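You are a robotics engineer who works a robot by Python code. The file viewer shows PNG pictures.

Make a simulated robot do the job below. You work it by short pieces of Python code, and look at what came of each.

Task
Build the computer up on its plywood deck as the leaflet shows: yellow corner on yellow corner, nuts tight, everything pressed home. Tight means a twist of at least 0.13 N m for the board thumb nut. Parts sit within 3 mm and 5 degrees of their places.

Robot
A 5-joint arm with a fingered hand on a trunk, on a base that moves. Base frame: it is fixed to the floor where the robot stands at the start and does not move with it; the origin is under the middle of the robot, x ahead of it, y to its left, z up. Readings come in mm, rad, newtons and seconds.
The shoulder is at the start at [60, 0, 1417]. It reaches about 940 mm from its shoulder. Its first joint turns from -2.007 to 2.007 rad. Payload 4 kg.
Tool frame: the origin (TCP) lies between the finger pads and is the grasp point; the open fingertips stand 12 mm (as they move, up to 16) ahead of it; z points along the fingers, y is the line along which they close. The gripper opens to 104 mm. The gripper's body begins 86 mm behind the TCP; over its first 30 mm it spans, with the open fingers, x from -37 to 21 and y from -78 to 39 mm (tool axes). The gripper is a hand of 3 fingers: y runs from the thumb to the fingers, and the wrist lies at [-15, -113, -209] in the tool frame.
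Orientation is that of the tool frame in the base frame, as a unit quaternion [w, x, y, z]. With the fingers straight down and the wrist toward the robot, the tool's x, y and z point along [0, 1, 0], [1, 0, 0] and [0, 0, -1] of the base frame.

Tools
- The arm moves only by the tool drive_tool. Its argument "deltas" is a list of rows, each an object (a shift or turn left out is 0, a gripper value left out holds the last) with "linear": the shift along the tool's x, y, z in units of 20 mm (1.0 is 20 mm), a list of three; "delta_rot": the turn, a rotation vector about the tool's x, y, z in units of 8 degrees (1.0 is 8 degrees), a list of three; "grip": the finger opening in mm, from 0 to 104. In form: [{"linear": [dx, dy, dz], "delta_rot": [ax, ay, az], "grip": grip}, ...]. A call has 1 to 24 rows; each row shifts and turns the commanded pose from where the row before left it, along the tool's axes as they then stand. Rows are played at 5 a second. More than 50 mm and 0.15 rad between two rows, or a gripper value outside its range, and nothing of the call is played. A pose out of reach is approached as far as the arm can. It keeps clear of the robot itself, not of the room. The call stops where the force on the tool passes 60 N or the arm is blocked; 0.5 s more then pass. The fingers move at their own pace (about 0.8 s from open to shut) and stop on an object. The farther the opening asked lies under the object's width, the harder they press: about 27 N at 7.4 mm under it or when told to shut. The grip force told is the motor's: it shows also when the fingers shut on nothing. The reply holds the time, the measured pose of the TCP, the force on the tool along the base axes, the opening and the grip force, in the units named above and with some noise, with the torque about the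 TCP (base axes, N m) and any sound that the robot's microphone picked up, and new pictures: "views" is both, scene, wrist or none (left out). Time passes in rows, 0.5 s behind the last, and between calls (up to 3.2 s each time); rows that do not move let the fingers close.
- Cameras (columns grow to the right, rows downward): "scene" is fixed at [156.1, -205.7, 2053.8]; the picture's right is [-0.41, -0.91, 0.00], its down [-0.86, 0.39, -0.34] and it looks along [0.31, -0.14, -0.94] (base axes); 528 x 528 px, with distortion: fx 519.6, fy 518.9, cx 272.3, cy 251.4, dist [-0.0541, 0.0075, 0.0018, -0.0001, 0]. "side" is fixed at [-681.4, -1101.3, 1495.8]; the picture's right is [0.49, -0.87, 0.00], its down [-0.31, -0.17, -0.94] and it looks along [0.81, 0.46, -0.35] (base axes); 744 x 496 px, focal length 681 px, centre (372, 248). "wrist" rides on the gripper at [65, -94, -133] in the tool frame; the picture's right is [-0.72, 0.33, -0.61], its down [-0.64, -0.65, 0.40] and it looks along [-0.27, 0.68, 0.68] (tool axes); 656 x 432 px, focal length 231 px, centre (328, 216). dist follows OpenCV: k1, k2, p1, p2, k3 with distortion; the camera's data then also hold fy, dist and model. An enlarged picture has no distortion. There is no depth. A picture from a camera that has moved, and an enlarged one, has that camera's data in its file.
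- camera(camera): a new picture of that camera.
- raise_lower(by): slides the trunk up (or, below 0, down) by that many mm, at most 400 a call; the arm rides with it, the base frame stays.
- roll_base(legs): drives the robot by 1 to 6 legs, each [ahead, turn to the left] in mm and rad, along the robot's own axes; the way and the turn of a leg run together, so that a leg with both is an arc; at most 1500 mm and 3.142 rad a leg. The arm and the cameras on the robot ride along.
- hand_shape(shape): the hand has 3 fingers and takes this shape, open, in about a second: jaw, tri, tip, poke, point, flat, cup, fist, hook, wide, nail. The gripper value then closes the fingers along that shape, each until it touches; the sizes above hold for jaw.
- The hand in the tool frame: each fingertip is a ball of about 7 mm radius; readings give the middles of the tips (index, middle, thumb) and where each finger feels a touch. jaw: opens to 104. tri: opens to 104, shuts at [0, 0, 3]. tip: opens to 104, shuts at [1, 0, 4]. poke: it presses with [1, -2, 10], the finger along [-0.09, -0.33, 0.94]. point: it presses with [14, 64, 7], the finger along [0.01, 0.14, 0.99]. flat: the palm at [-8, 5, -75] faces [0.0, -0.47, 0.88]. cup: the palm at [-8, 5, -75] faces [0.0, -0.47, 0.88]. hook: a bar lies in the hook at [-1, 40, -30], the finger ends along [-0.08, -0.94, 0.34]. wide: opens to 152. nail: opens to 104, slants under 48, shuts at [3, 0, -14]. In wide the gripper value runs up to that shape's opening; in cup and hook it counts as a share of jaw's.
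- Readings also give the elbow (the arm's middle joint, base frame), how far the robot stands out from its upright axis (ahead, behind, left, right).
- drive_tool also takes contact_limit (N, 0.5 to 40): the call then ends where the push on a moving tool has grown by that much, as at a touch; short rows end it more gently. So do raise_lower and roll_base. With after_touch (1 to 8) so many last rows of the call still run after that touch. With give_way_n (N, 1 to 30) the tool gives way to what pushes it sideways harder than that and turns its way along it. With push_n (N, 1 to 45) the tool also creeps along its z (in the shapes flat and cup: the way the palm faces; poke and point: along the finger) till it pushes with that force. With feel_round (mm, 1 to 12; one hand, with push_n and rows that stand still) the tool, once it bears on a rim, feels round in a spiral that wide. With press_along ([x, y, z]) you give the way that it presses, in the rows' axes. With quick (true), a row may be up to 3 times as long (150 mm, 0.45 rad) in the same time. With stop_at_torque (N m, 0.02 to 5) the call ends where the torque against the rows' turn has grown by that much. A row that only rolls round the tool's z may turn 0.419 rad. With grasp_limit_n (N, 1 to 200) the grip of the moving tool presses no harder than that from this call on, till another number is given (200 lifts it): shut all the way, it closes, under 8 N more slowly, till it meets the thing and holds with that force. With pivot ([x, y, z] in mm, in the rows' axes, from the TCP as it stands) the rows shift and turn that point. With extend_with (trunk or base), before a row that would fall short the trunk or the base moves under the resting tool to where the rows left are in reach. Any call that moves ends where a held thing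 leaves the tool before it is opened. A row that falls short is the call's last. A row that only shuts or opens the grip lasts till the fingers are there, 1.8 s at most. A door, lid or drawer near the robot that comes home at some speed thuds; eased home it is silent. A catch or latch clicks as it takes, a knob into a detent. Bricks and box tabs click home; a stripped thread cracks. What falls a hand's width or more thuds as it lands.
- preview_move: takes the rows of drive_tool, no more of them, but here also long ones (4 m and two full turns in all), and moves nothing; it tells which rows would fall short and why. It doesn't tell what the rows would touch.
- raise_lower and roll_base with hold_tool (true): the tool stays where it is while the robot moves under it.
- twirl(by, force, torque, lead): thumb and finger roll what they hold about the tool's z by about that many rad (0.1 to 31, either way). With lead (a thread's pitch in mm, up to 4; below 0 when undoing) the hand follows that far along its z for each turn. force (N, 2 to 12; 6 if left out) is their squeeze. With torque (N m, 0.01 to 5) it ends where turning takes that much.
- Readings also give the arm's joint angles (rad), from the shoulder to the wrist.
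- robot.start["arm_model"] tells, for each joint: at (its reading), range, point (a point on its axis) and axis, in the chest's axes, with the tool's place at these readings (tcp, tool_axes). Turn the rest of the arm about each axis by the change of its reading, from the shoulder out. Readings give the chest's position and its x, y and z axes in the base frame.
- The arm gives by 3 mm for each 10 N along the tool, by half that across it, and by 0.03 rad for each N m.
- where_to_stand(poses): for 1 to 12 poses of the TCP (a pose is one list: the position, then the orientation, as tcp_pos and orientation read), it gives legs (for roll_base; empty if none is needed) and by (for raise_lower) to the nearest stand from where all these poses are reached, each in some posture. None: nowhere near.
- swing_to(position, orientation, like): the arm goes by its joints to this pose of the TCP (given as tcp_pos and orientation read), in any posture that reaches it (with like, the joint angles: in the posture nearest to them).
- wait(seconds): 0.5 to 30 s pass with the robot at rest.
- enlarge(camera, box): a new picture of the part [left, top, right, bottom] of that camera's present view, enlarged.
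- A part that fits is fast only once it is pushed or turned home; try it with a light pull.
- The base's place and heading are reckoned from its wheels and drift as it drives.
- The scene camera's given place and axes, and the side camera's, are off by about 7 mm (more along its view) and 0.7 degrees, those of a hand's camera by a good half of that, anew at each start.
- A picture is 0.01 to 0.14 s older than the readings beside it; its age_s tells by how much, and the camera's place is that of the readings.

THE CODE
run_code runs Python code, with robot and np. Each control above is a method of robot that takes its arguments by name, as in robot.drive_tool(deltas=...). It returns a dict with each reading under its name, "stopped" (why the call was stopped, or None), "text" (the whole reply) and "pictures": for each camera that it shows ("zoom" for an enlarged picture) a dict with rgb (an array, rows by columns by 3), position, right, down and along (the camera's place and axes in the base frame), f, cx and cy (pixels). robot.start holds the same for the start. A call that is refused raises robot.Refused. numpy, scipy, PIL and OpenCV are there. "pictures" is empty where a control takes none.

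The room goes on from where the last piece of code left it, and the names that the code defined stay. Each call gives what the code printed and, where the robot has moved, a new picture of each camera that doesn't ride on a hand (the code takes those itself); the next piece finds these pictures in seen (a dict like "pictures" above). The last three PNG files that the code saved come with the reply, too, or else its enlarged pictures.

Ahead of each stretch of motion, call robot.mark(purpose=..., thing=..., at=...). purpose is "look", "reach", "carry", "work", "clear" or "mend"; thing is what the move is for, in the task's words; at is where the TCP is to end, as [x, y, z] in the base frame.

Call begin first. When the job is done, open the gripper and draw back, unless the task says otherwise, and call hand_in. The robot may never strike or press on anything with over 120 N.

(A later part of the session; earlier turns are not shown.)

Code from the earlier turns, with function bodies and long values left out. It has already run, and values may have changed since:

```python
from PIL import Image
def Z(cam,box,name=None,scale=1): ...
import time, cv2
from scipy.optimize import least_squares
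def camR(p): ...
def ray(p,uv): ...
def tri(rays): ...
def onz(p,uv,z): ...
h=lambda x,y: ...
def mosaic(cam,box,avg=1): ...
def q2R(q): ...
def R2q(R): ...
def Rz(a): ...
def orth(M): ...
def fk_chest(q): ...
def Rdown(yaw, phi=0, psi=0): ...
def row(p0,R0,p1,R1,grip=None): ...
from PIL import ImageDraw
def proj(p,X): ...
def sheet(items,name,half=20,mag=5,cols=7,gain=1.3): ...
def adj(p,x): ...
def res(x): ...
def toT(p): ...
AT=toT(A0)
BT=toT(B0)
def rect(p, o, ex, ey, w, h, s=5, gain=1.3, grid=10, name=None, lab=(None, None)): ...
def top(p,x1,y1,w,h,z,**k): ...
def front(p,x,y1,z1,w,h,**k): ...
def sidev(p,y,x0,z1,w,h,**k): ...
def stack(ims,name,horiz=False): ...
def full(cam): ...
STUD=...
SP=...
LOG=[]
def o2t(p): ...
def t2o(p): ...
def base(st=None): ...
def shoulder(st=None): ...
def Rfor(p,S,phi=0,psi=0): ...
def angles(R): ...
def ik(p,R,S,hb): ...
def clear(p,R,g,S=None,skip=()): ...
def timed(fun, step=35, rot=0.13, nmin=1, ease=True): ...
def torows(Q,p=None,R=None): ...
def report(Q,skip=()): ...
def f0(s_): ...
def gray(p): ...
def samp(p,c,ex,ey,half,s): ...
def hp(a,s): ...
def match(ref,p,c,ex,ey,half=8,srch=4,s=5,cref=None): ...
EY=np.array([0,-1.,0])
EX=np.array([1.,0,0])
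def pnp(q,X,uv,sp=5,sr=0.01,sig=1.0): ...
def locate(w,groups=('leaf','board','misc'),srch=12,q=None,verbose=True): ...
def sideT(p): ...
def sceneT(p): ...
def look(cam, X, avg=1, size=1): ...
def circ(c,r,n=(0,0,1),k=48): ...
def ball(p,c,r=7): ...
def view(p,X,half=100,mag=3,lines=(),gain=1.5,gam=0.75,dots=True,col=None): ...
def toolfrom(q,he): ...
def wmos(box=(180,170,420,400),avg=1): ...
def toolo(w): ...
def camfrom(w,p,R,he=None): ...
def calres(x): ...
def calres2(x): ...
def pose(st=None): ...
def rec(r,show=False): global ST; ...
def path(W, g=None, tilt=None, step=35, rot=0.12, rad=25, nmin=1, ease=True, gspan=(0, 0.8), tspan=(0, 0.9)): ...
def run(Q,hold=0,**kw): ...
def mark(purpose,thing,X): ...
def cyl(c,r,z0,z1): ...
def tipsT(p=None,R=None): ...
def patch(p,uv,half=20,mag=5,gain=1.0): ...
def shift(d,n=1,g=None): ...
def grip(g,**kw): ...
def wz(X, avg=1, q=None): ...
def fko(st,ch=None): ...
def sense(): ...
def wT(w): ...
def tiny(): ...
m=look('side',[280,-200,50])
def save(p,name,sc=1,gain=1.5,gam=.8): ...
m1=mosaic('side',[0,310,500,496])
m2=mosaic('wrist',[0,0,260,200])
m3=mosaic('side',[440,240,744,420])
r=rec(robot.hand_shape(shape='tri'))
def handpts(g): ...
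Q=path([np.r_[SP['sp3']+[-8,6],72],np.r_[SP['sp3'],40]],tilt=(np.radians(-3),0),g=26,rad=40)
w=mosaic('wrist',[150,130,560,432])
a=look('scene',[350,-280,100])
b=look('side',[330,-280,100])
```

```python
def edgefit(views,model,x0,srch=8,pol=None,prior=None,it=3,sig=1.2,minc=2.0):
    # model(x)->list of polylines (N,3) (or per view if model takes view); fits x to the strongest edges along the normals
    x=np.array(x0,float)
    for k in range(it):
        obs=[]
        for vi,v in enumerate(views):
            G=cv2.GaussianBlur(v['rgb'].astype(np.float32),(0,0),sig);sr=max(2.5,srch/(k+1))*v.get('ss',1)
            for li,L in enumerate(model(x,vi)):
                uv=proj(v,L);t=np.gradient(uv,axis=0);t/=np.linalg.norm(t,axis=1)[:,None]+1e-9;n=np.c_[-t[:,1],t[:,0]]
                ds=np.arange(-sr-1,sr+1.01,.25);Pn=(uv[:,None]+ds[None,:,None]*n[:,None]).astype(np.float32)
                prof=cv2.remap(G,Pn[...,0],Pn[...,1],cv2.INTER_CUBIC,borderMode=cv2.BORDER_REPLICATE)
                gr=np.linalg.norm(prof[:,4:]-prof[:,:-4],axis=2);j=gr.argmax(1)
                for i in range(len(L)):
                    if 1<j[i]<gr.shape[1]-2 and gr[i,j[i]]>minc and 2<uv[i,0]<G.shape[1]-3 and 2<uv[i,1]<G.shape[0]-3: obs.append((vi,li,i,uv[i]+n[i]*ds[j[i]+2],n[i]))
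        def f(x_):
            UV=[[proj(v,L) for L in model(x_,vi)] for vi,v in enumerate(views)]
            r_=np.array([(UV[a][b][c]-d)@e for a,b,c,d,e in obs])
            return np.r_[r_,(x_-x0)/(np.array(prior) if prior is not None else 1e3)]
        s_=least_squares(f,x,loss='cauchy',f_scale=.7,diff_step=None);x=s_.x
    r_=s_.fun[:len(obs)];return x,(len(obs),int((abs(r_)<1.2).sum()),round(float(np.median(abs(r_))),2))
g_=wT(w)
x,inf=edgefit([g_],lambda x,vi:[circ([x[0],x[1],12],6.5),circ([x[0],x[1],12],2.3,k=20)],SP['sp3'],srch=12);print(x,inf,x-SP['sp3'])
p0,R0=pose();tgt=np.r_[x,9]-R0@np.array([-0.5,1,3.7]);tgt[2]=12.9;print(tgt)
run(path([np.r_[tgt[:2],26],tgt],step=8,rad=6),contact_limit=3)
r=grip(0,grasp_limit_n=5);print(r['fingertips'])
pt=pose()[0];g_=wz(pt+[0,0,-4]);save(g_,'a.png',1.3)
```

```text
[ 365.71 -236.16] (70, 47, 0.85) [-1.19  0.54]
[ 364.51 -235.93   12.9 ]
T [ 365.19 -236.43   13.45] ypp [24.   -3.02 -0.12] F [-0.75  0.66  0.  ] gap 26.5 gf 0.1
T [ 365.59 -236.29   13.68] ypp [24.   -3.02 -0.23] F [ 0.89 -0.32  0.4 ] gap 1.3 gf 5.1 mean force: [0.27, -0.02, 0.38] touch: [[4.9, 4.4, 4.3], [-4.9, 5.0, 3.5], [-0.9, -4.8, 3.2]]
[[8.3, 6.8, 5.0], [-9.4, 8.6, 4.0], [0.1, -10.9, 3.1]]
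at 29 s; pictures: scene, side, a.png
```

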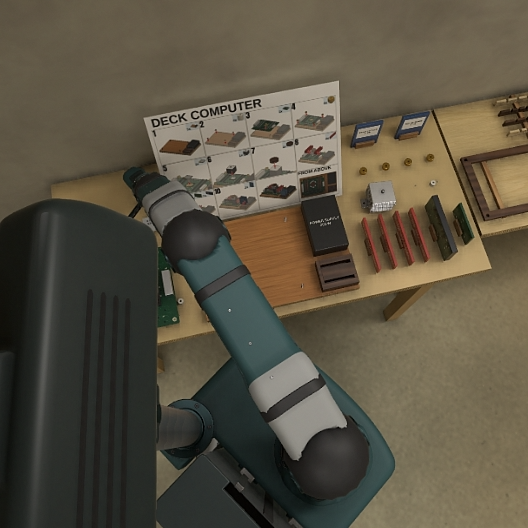

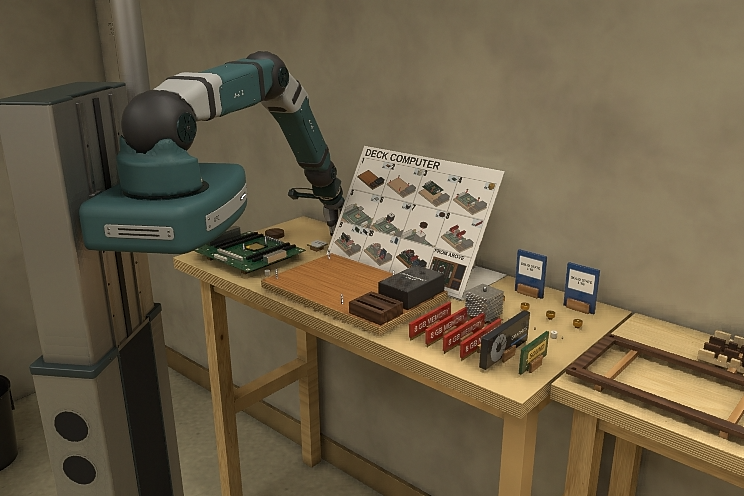

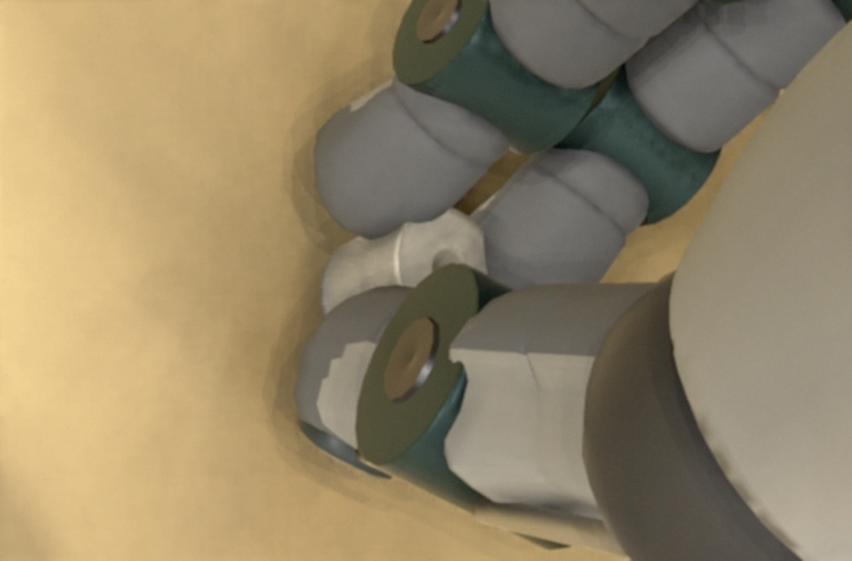

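```python
p0,R0=pose();OBJ=R0.T@(np.r_[x,0]-p0)   # spacer bottom centre in tool
TILT=angles(R0)[1:];print(OBJ,np.degrees(TILT))
def tcpfor(X,obj,tilt):
    S=shoulder();p_=np.array(X,float)
    for i in range(4): p_=np.array(X,float)-Rfor(p_,S,*tilt)@obj
    return p_
G=tcpfor(np.r_[STUD['BL'],45.3+5],OBJ,TILT)
mark('carry','spacer',G-[0,0,29])
Q=path([p0+[-2,2,45],[235,-255,74],G+[0,0,12],G],tilt=TILT,rad=35);report(Q[1:])
run(Q,grasp_limit_n=3);print(ST['fingertips'])
pt,Rt=pose();g_=wz(pt+[0,0,-14],avg=2);sd=look('side',pt,avg=2);ob=pt+Rt@OBJ
L=cyl(ob,6.5,ob[2],ob[2]+12)+cyl(STUD['BL'],2,21.4,43.5)
stack([view(g_,pt+[0,0,-16],200,2,L,gain=1.5),view(sd,pt+[0,0,-14],66,6,L,gain=1.5)],'a.png',True)
```

```text
[ 0.79  0.11 13.65] [-3.02 -0.23]
rows 8 clear (23.1, 'leaflet', 12, 0) | q (array([-1.37,  0.91,  1.33, -0.42, -0.09]), array([-1.22,  1.18,  1.99, -0.02, -0.09]), 592)
T [ 218.94 -350.53   63.65] ypp [17.71 -2.97  0.05] F [-0.41  0.01 -0.2 ] gap 2.6 gf 3.3 touch: [[5.0, 3.3, 3.2], [-5.7, 4.6, 3.5], [-0.2, -4.8, 3.3]]
[[8.9, 7.0, 3.9], [-9.1, 7.6, 3.7], [0.4, -12.3, 3.0]]
at 31 s; pictures: scene, side, a.png
```

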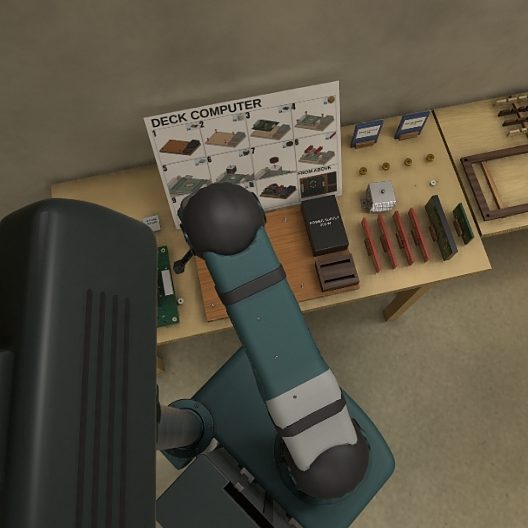

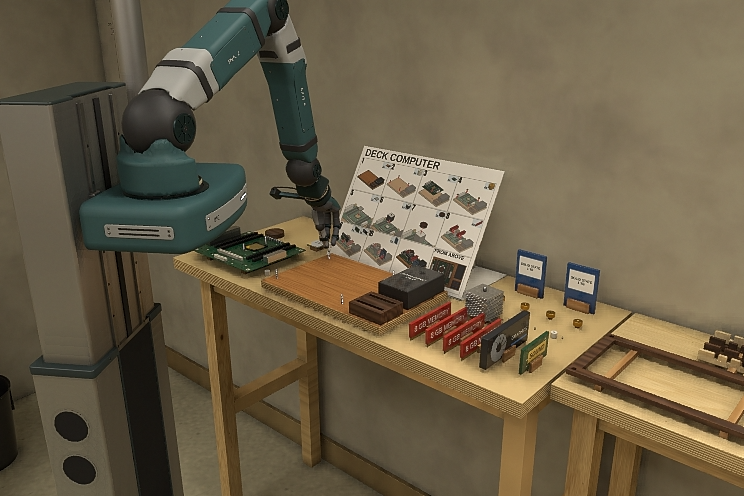

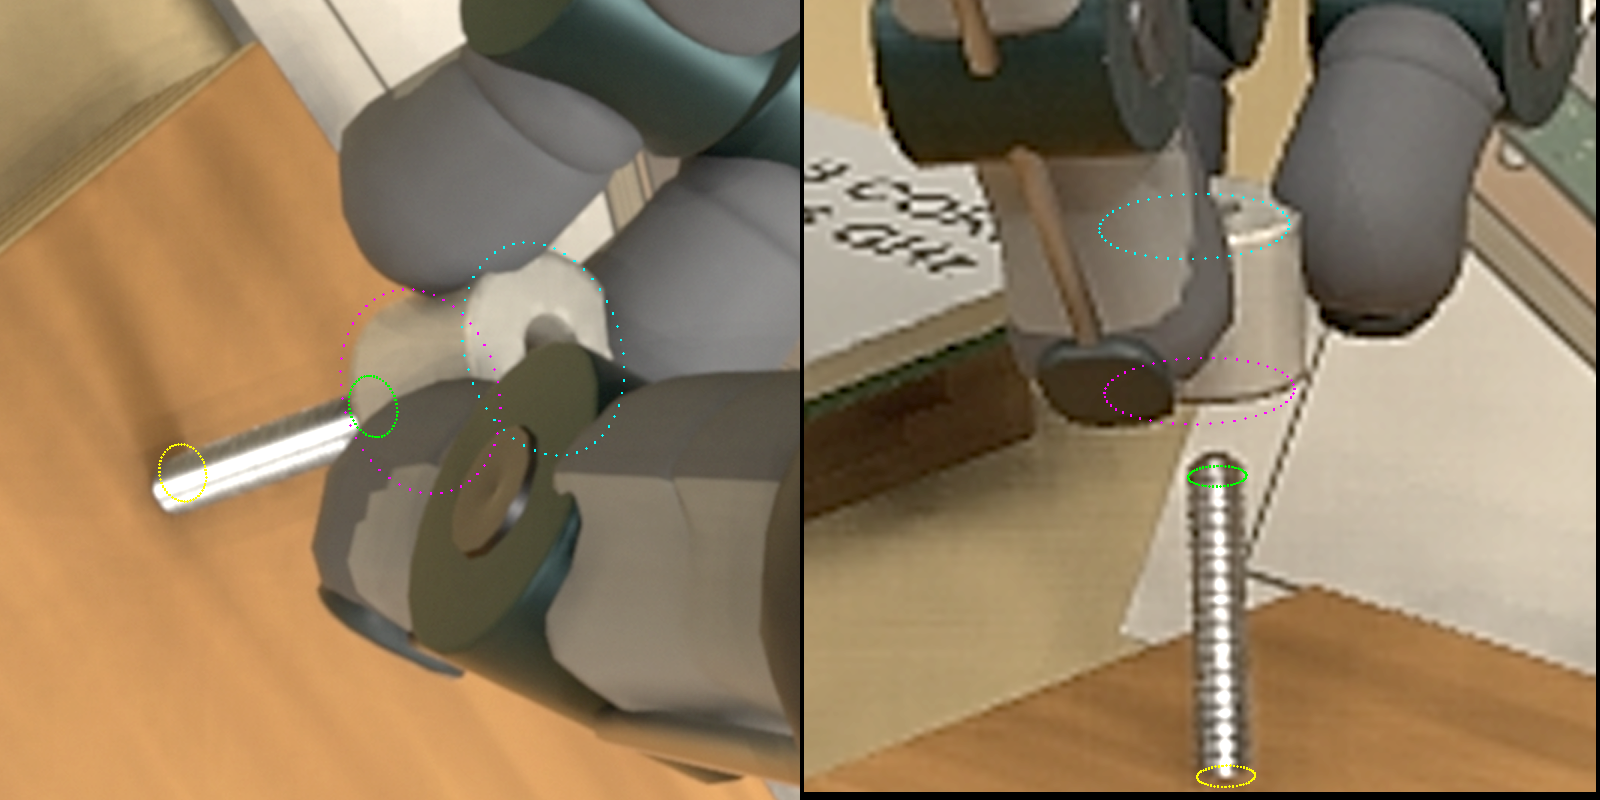

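```python
def latdir(v,X):
    d=np.array(X[:2])-v['position'][:2];d/=np.linalg.norm(d);return np.array([d[1],-d[0]])   # to the right as seen from the camera
ns,nw=latdir(sd,ob),latdir(g_,ob)
print(ob,ns,nw,proj(g_,ob+np.r_[nw,0])-proj(g_,ob))
e=np.linalg.solve(np.array([ns,nw]),[-0.37,(ob[:2]-STUD['BL'])@nw-0.13]);print('error',e)
Q=shift(np.r_[-e,-3],1);p1=Q[-1][0]
Q+=[(p1+[0,0,-dz],Q[-1][1],None) for dz in (2.5,5,8,12,17,22,25,27.5)]
run(Q,contact_limit=3);print(ST['fingertips'])
pt,Rt=pose();g_=wz(pt+[0,0,-4]);sd=look('side',pt)
stack([view(g_,pt+[0,0,-4],200,1.5,gain=1.5),view(sd,pt+[0,0,-4],60,5,gain=1.5)],'a.png',True)
```

```text
[ 219.   -350.42   49.97] [ 0.71 -0.7 ] [-0.36 -0.93] [2.48 7.61]
error [-0.31  0.21]
T [ 219.73 -350.94   34.93] ypp [17.7  -3.    0.06] F [ 0.58 -0.8   1.5 ] gap 1.8 gf 2.6 touch: [[6.2, 3.3, 3.7], [-5.7, 4.2, 4.2], [1.5, -4.4, 2.4]]
[[8.9, 7.0, 3.9], [-9.1, 7.6, 3.7], [0.3, -11.2, 3.1]]
at 33 s; pictures: scene, side, a.png
```

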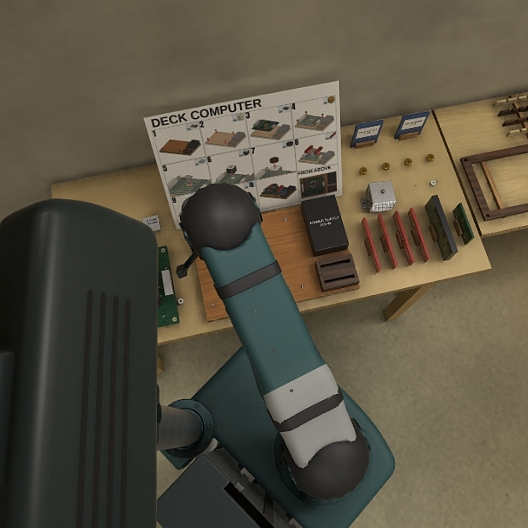

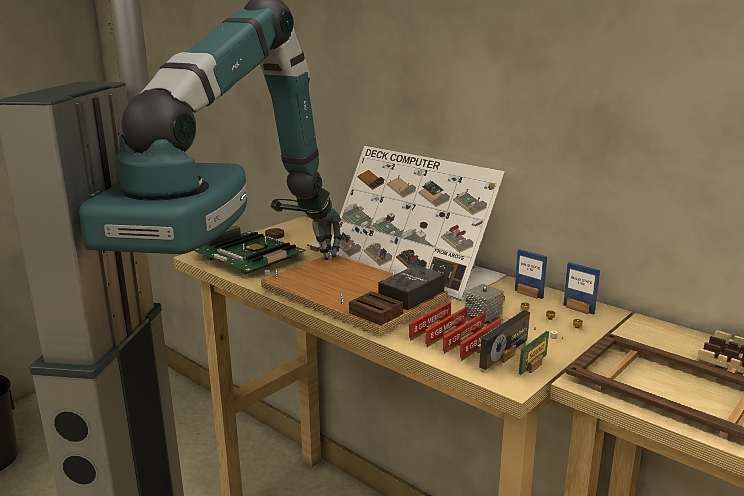

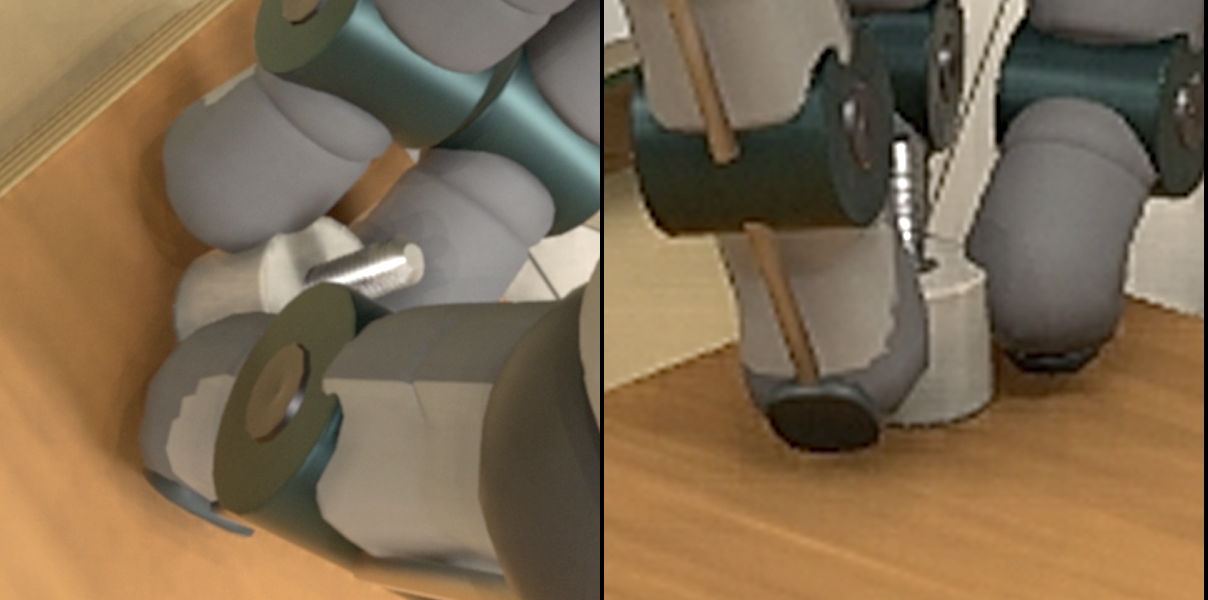

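```python
p0,R0=pose()
mark('clear','spacer',p0+[-25,5,45])
Q=[(p0,R0,24)]+path([p0+[0,0,30],p0+[-25,5,45]],step=25,rad=12);Q=[(a,b,24) for a,b,c in Q]
run(Q)
def phifor(X,yaw,psi=0,obj=np.zeros(3)):
    S=shoulder();f=lambda ph:angles(Rfor(tcpfor(X,obj,(ph,psi)),S,ph,psi))[0]-yaw
    from scipy.optimize import brentq
    return brentq(f,-1.3,1.3)
PIN=np.array([0.3,-0.5,3.5])
ph=phifor(np.r_[SP['sp1'],9.5],0,0,PIN);print(np.degrees(ph))
G=tcpfor(np.r_[SP['sp1'],9.6],PIN,(ph,0));Rg=Rfor(G,shoulder(),ph,0);print(G)
mark('reach','spacer',G)
r=rec(robot.hand_shape(shape='tip'))
H=G-Rg[:,2]*24
Q=path([G-Rg[:,2]*60,H],tilt=(ph,0),g=25,rad=30,tspan=(0,.8),gspan=(0,.7));report(Q);print(clear(G,Rg,25,skip=('table',)))
run(Q);print(ST['fingertips'])
pt,Rt=pose();g_=wz(pt+[0,0,-12],avg=1);sd=look('side',pt,avg=1);TT=tipsT()
stack([view(g_,(pt+G)/2,200,1.6,cyl(SP['sp1'],6.5,0,12)+[ball(g_,t) for t in TT[[0,2]]],gain=1.5),view(sd,pt+[0,0,-10],80,4,[ball(sd,t) for t in TT[[0,2]]],gain=1.5),save(look('scene',np.r_[SP['sp1'],20]),None)],'a.png',True)
```

```text
T [ 194.73 -346.06   79.82] ypp [18.76 -2.91 -0.12] F [ 0.13  0.34 -0.3 ] gap 23.5 gf 0.1
20.637837988269105
[  82.8  -279.26   12.77]
T [ 195.39 -345.87   80.04] ypp [18.77 -2.91 -0.12] F [1.05 0.84 0.3 ] gap 103.0 gf 0.0
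rows 8 clear (3.9, 'board', 0, 7) | q (array([-1.4 ,  0.85,  2.12, -0.92, -0.04]), array([-1.26,  1.02,  2.36, -0.48,  0.56]), 404)
(-5.3, 'board', 0)
T [  82.48 -288.56   35.54] ypp [-0.97 20.34  0.25] F [0.73 0.87 0.2 ] gap 29.4 gf 3.4
[[0.0, 18.1, 2.2], [-9.7, -4.1, -48.9], [0.4, -21.9, 1.9]]
at 39 s; pictures: scene, side, a.png
```

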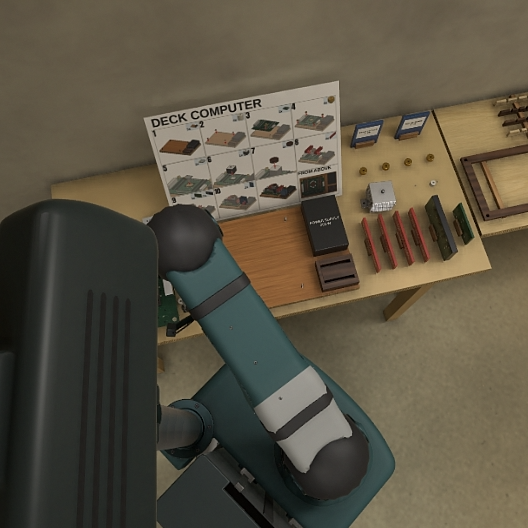

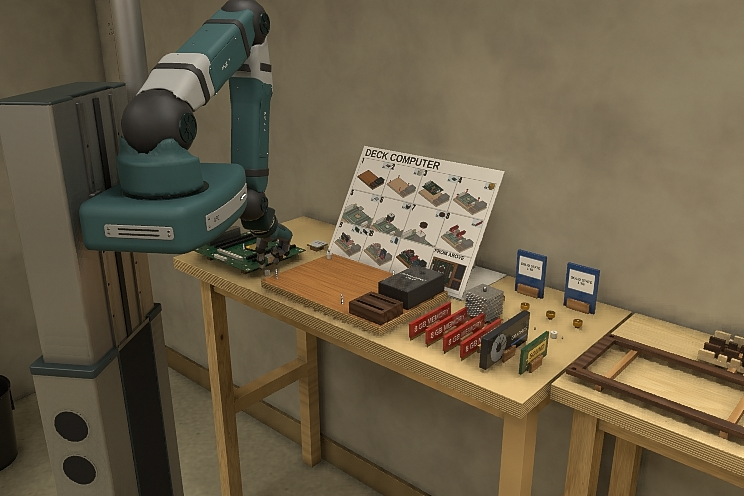

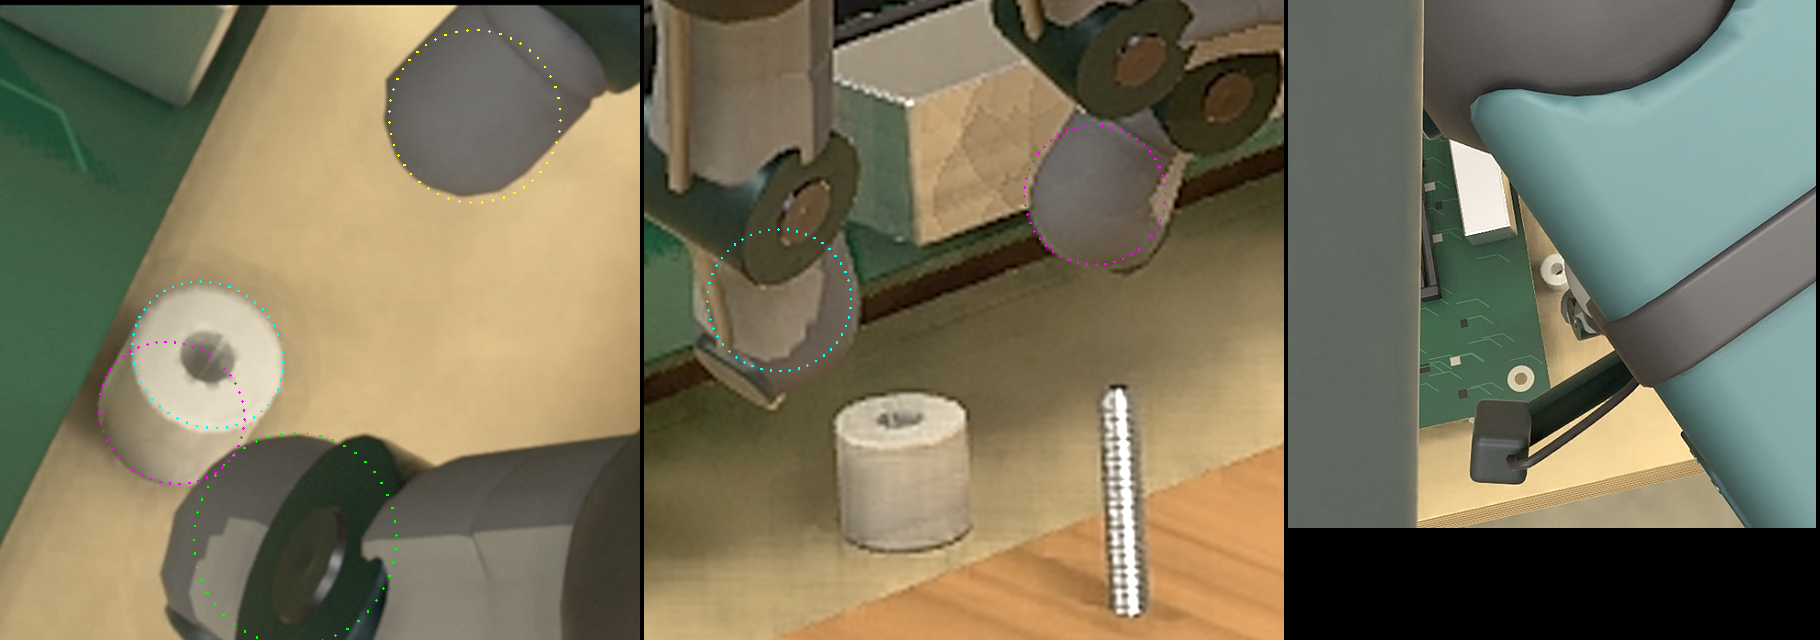

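```python
PIN=np.array([0.5,-0.7,3.3]);G=tcpfor(np.r_[SP['sp1'],9.6],PIN,(ph,0))
run(path([G-Rg[:,2]*10,G],tilt=(ph,0),step=7,rad=4,tspan=(0,.5)),contact_limit=2.5)
pt,Rt=pose();g_=wz(pt+[0,0,-4]);TT=tipsT();print(TT[[0,2]],ST['fingertips'])
im1=view(g_,pt+[0,0,-5],200,1.6,cyl(SP['sp1'],6.5,0,12)+[ball(g_,t) for t in TT[[0,2]]],gain=1.5)
x,inf=edgefit([g_],lambda x,vi:[circ([x[0],x[1],12],6.5),circ([x[0],x[1],12],2.3,k=20)],SP['sp1'],srch=12);print(x-SP['sp1'],inf,Rt.T@(np.r_[x,TT[0,2]]-pt))
im1.save('a.png')
```

```text
T [  82.98 -279.42   12.02] ypp [-0.1  20.64  0.07] F [ 0.32  0.89 -1.  ] gap 26.8 gf 0.1
[[ 102.88 -277.27    7.9 ]
 [  62.28 -278.45    9.29]] [[0.6, 19.9, 4.6], [-9.6, -4.5, -47.2], [-0.1, -20.7, 2.9]]
[-0.51  0.39] (68, 53, 0.53) [ 0.47 -1.19  4.58]
at 40 s; pictures: scene, side, a.png
```

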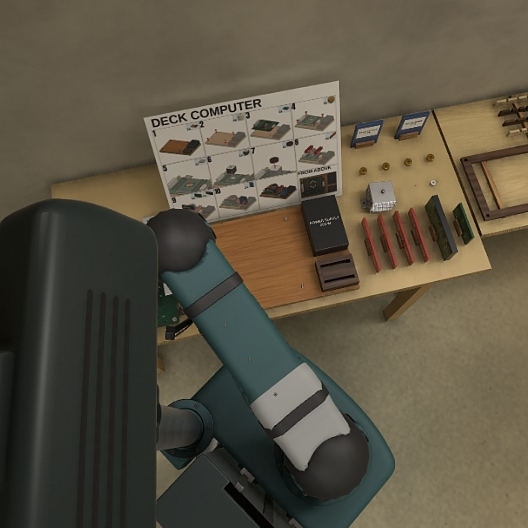

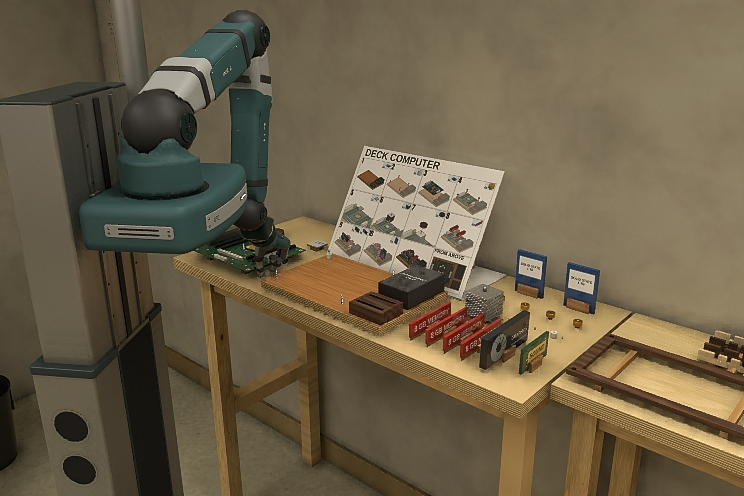

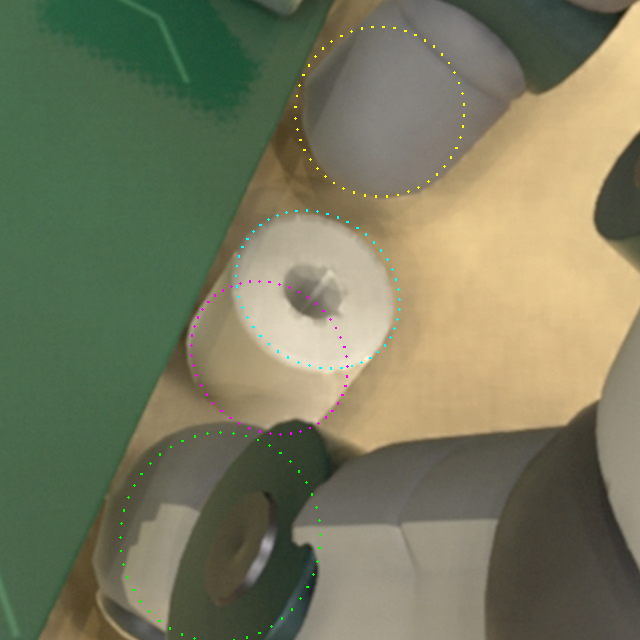

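```python
r=grip(9,grasp_limit_n=3);print(r['fingertips'])
pt,Rt=pose();g_=wz(pt+[0,0,-4]);TT=tipsT();sd=look('side',pt)
stack([view(g_,pt+[0,0,-5],160,2,cyl(SP['sp1'],6.5,0,12),gain=1.5),view(sd,pt+[0,0,-3],64,5,cyl(SP['sp1'],6.5,0,12),gain=1.5)],'a.png',True)
```

```text
T [  83.74 -279.04   12.87] ypp [-0.09 20.68 -0.04] F [ 0.01  0.41 -0.5 ] gap 14.1 gf 3.1 mean force: [-0.11, -0.09, 0.15] touch: [[0.4, 7.0, 3.9], -, [-0.5, -6.0, 2.3]]
[[1.8, 12.0, 4.7], [-8.8, -3.8, -51.4], [0.4, -13.2, 2.7]]
at 42 s; pictures: scene, side, a.png
```

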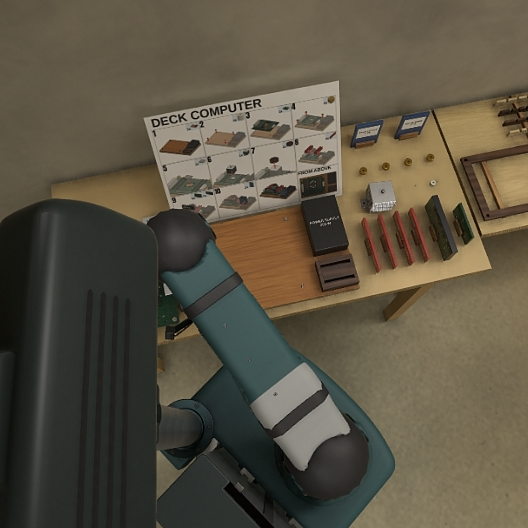

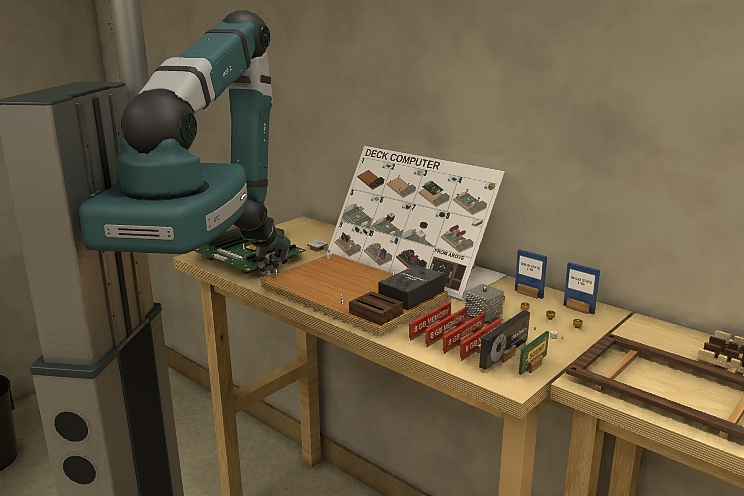

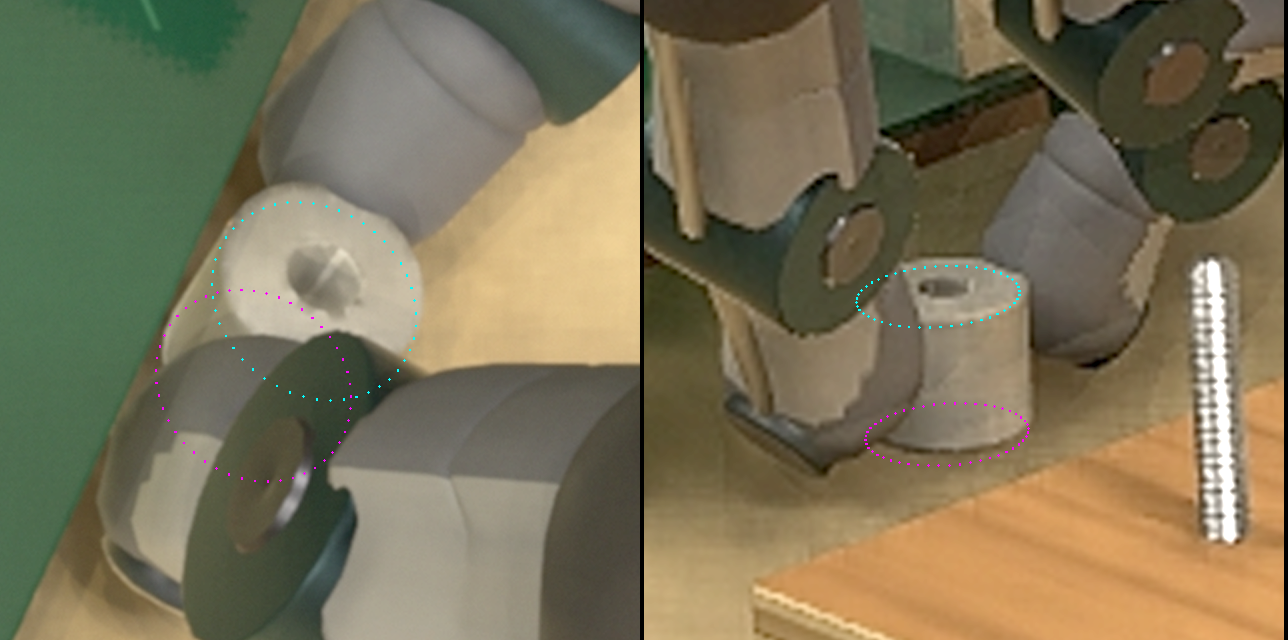

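```python
p0,R0=pose();OBJ=R0.T@(np.r_[SP['sp1']+[0.8,0],0.6]-p0);TILT=angles(R0)[1:];print(OBJ)
G=tcpfor(np.r_[STUD['FR'],45.3+4.5],OBJ,TILT)
mark('carry','spacer',G-[0,0,28])
Q=path([p0+[0,-16,44],p0+[-6,-45,64],G+[0,0,14],G],tilt=TILT,rad=25,step=28);report(Q[2:])
run(Q);print(ST['fingertips'])
def upright(v,X,half=12,z0=-14,z1=30,s=16,gain=1.5):
    n=np.r_[latdir(v,X),0];o=np.array(X,float)-n*half+[0,0,z1]
    im=rect(v,o,n,(0,0,-1),2*half,z1-z0,s=s,gain=gain,grid=0);d=ImageDraw.Draw(im)
    for k in range(-half,half+1):
        for z in range(int(z0),int(z1),2):
            x=(k+half)*s;y=(z1-z)*s;c=(255,0,255) if k==0 else ((0,255,255) if k%5==0 else (0,120,255))
            d.point([x,y],fill=c)
            if k%5==0: d.ellipse([x-1,y-1,x+1,y+1],fill=c)
    return im
pt,Rt=pose();g_=wz(pt+[0,0,-14],avg=2);sd=look('side',pt,avg=2);ob=pt+Rt@OBJ;print(ob)
L=cyl(ob,6.5,ob[2],ob[2]+12)+cyl(STUD['FR'],2,21.4,43.5)
X=np.r_[STUD['FR'],45.3]
stack([view(g_,pt+[0,0,-16],200,1.75,L,gain=1.5),upright(g_,X),upright(sd,X)],'a.png',True)
```

```text
[-3.12 -0.65 11.93]
rows 12 clear (16.6, 'bay', 3, 11) | q (array([-1.35,  0.89,  2.4 , -1.11,  0.56]), array([-0.68,  0.98,  2.58, -0.9 ,  0.56]), 320)
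T [  77.02 -331.2    74.62] ypp [-6.47 20.75 -0.26] F [-0.22  0.06  0.7 ] gap 12.8 gf 2.6 touch: [[2.1, 5.6, 4.4], -, [0.2, -6.2, 3.0]] out of reach, approached as far as the arm can: row 4 (row 4: the arm would meet the robot's body; short by 4.0 mm and 0.0 rad)
[[1.8, 12.0, 4.7], [-7.5, -3.8, -54.1], [-0.5, -12.9, 2.4]]
[  76.58 -329.84   62.35]
at 43 s; pictures: scene, side, a.png
```

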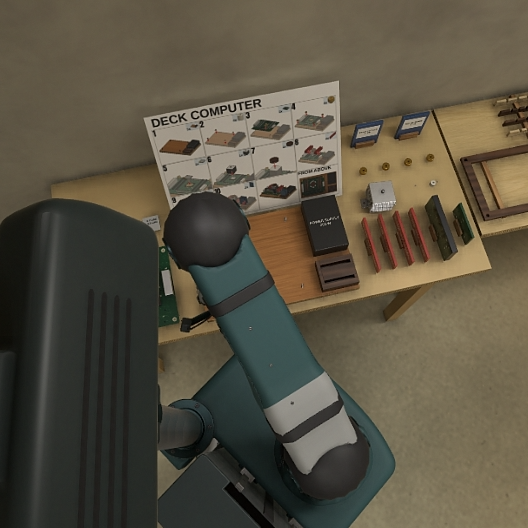

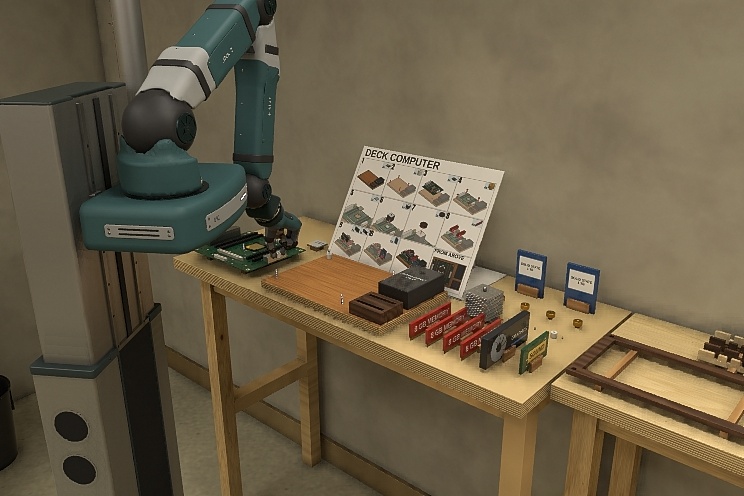

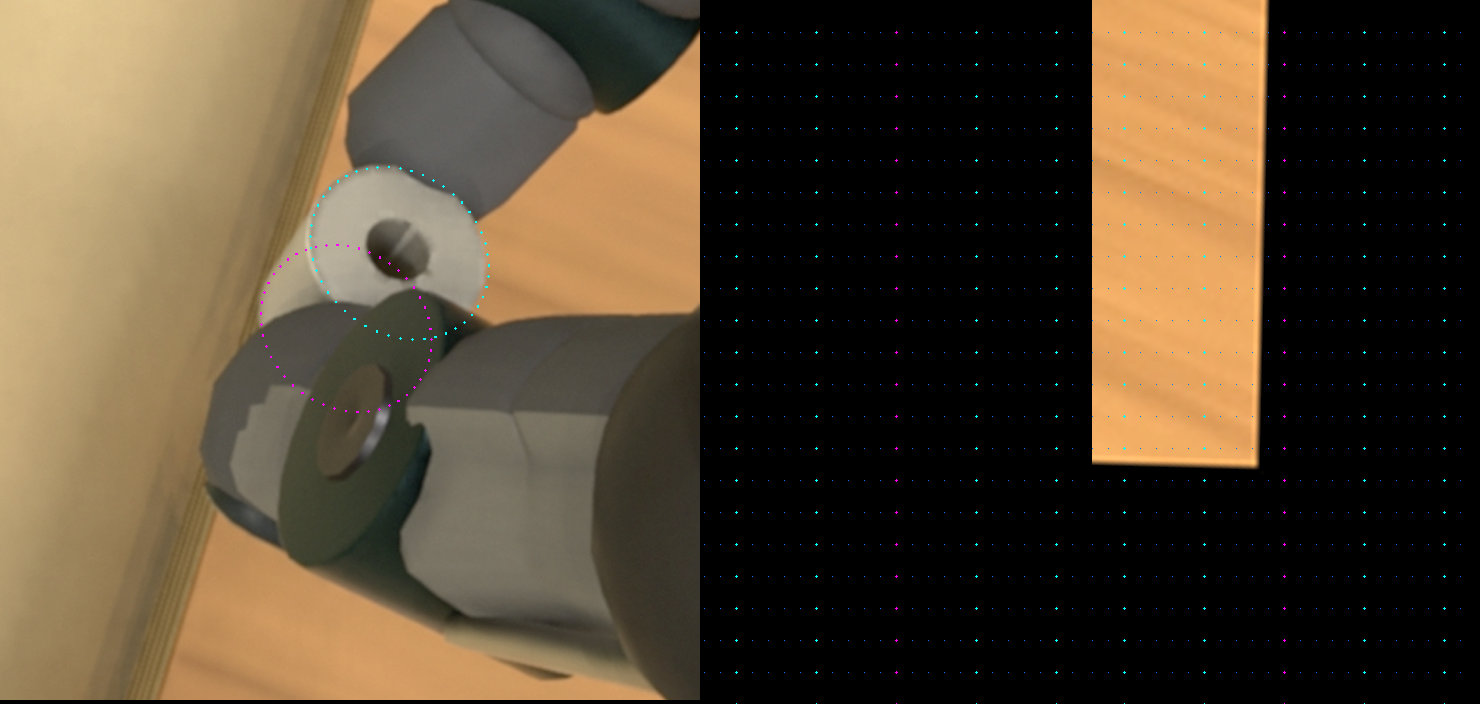

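```python
def pv(Q,dz=0):
    # preview; dz emulates a trunk raised by dz
    p_,R_=pose();S=shoulder();Q=[(a-[0,0,dz],b,None) for a,b,c in Q]
    if len(Q)>23: Q=[Q[int(round(i))] for i in np.linspace(0,len(Q)-1,22)]
    if dz: Q=[(p_-[0,0,dz],R_,None)]+Q
    return robot.preview_move(deltas=torows(Q))['text'].split('\n')[0]
Q=path([G+[0,0,14],G,G-[0,0,28]],tilt=TILT,rad=25,step=28)
for dz in (40,80,100,120,150,180): print(dz,pv(Q,dz)[:200])
S=shoulder();hb=base()[1];p0,R0=pose()
def minr(hrel,z,tilt=(0,0)):
    lo,hi=230,520
    def P_(r_,h_,z_):
        p_=S+[r_*np.cos(h_),r_*np.sin(h_),z_];return (p_,Rfor(p_,S,*tilt),None)
    h0=np.arctan2(*(p0-S)[1::-1])
    for i in range(6):
        m=(lo+hi)/2
        Q=[P_(520,h0,p0[2]-S[2])]+[P_(520,h0+(hb+hrel-h0)*t,p0[2]-S[2]+(z-p0[2]+S[2])*t) for t in np.linspace(0,1,8)[1:]]+[P_(m,hb+hrel,z)]
        if pv(Q).startswith('every'): hi=m
        else: lo=m
    return round(hi)
for z in (-350,-420,-480,-540):
    print(z,[minr(np.radians(h_),z) for h_ in (0,25,45,70,90,108)])
tiny()
```

```text
40 would fall short: row 3, 4, 5, 6, 7, 8, 9, 10 (row 3: the arm would meet the robot's body; short by 25.0 mm and 0.07 rad; another posture of the arm reaches the last pose; with extend_with the robot l
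80 would fall short: row 3, 4, 5, 6, 7, 8, 9, 10, 11, 12, 13 (row 3: the arm would meet the robot's body; short by 3.0 mm and 0.0 rad; another posture of the arm reaches the last pose; with extend_with t
100 would fall short: row 4, 5, 6, 7, 8, 9, 10, 11, 12, 13 (row 4: the arm would meet the robot's body; short by 13.0 mm and 0.035 rad; another posture of the arm reaches the last pose; with extend_with t
120 would fall short: row 5, 6, 7, 8, 9, 10, 11, 12, 13 (row 5: the arm would meet the robot's body; short by 15.0 mm and 0.035 rad; another posture of the arm reaches the last pose; with extend_with the 
150 every row is in reach
180 every row is in reach
-350 [343, 343, 343, 380, 361, 457]
-420 [284, 284, 298, 375, 352, 361]
-480 [235, 235, 235, 348, 321, 334]
-540 [235, 235, 235, 293, 239, 284]
at 43 s; pictures: scene, side, t.png
```

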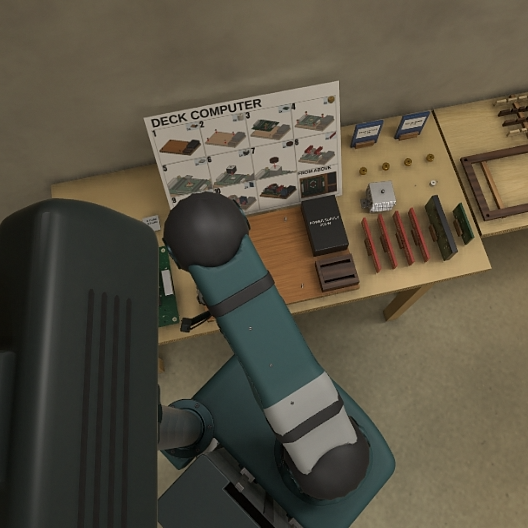

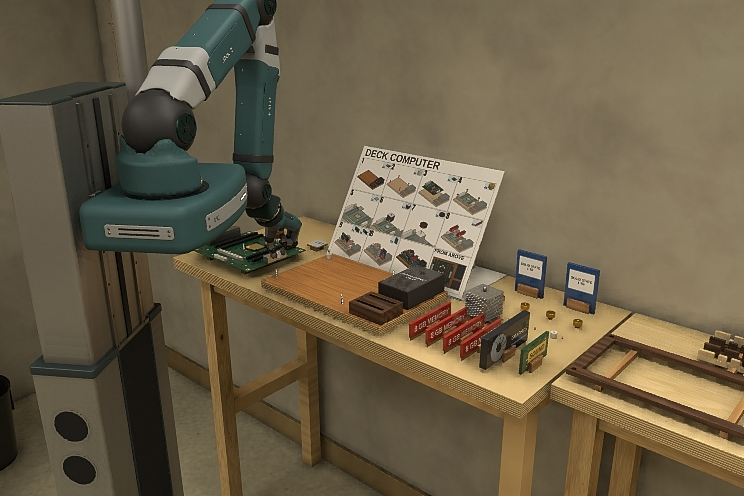

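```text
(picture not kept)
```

```python
rec(robot.raise_lower(by=150,hold_tool=True))
G=tcpfor(np.r_[STUD['FR'],45.3+4.5],OBJ,TILT)
Q=path([G+[0,0,13],G],tilt=TILT,rad=25,step=32);t=pv(Q);print(t)
def hover_check(c,OBJ,r=6.5,h=12,ztop=45.3,zb=21.4):
    global g_,sd,ob
    pt,Rt=pose();ob=pt+Rt@OBJ;g_=wz((ob+np.r_[c,ztop-8])/2+[0,0,4],avg=2);sd=look('side',pt,avg=2);print('obj',ob,ob[:2]-c,'ns',latdir(sd,ob),'nw',latdir(g_,ob))
    L=cyl(ob,r,ob[2],ob[2]+h)+cyl(c,2,zb,ztop-1.8);X=np.r_[c,ztop]
    stack([view(g_,X+[0,0,3],200,1.6,L,gain=1.4),upright(g_,X,half=14,z0=-20,z1=26,s=14),upright(sd,X,half=14,z0=-20,z1=26,s=14)],'a.png',True)
if t.startswith('every'):
    run(Q);hover_check(STUD['FR'],OBJ)
```

```text
T [  76.58 -331.77   74.37] ypp [-6.53 20.7  -0.16] F [ 0.34 -0.13  0.8 ] gap 12.7 gf 2.6 touch: [[2.6, 5.0, 4.1], -, [-0.7, -6.0, 3.0]]
every row is in reach
T [  49.29 -559.77   61.41] ypp [-42.36  20.56  -0.03] F [0.28 1.08 0.  ] gap 12.9 gf 2.9 touch: [[2.1, 7.3, 4.5], -, [-0.6, -6.3, 1.8]]
obj [  49.67 -558.41   49.14] [-0.43  0.39] ns [ 0.7  -0.71] nw [-0.8 -0.6]
at 48 s; pictures: scene, side, a.png
```

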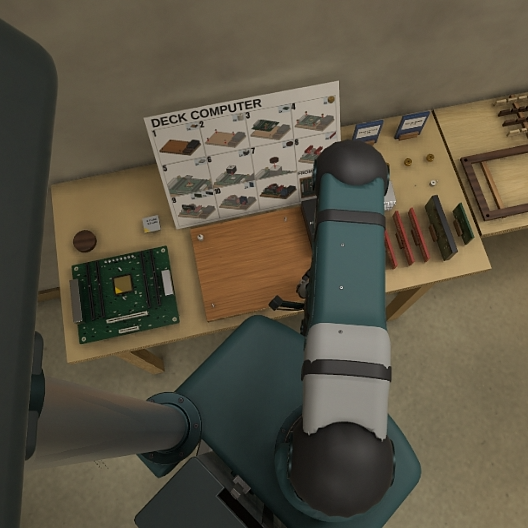

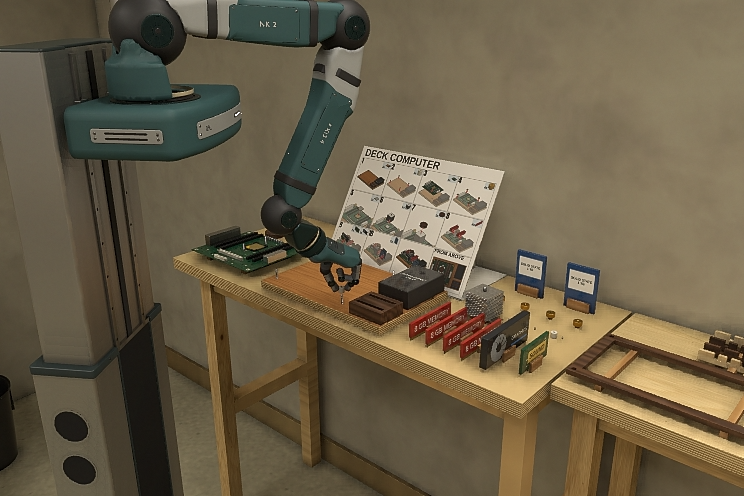

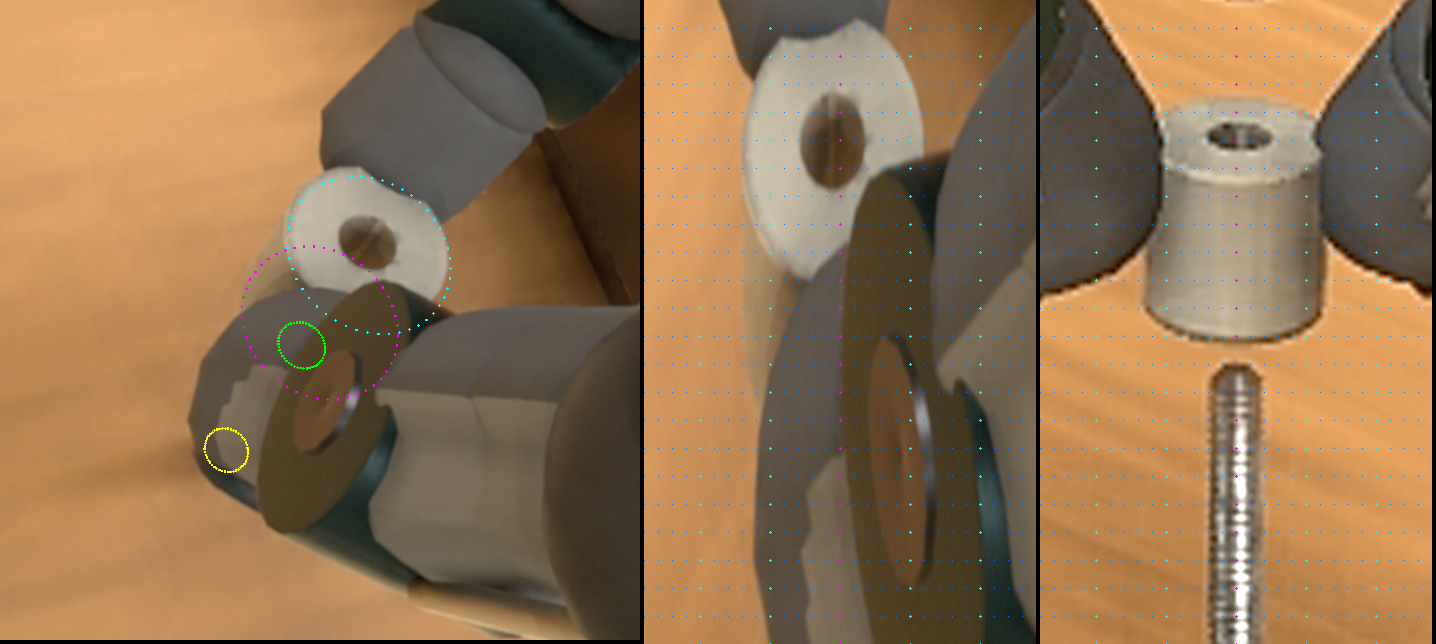

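```python
def descend(dxy,dzs,g=None):
    Q=[]
    for i,dz in enumerate(dzs): Q+=shift(np.r_[dxy,-dz],1,g)
    return Q
run(descend([0,0],(2.5,5,7.5,11,16,21,24.5,27)),contact_limit=2.5);print(ST['fingertips'])
pt,Rt=pose();sd=look('side',pt)
stack([view(sd,pt+[0,0,0],110,3,gain=1.5)],'a.png',True)
```

```text
T [  50.43 -560.13   36.05] ypp [-42.36  20.58  -0.08] F [-0.07  0.8  -0.5 ] gap 12.9 gf 3.3 touch: [[1.8, 7.2, 4.1], -, [0.2, -5.6, 2.1]]
[[1.8, 12.0, 4.7], [-7.5, -3.8, -54.1], [0.0, -13.2, 1.5]]
at 50 s; pictures: scene, side, a.png
```

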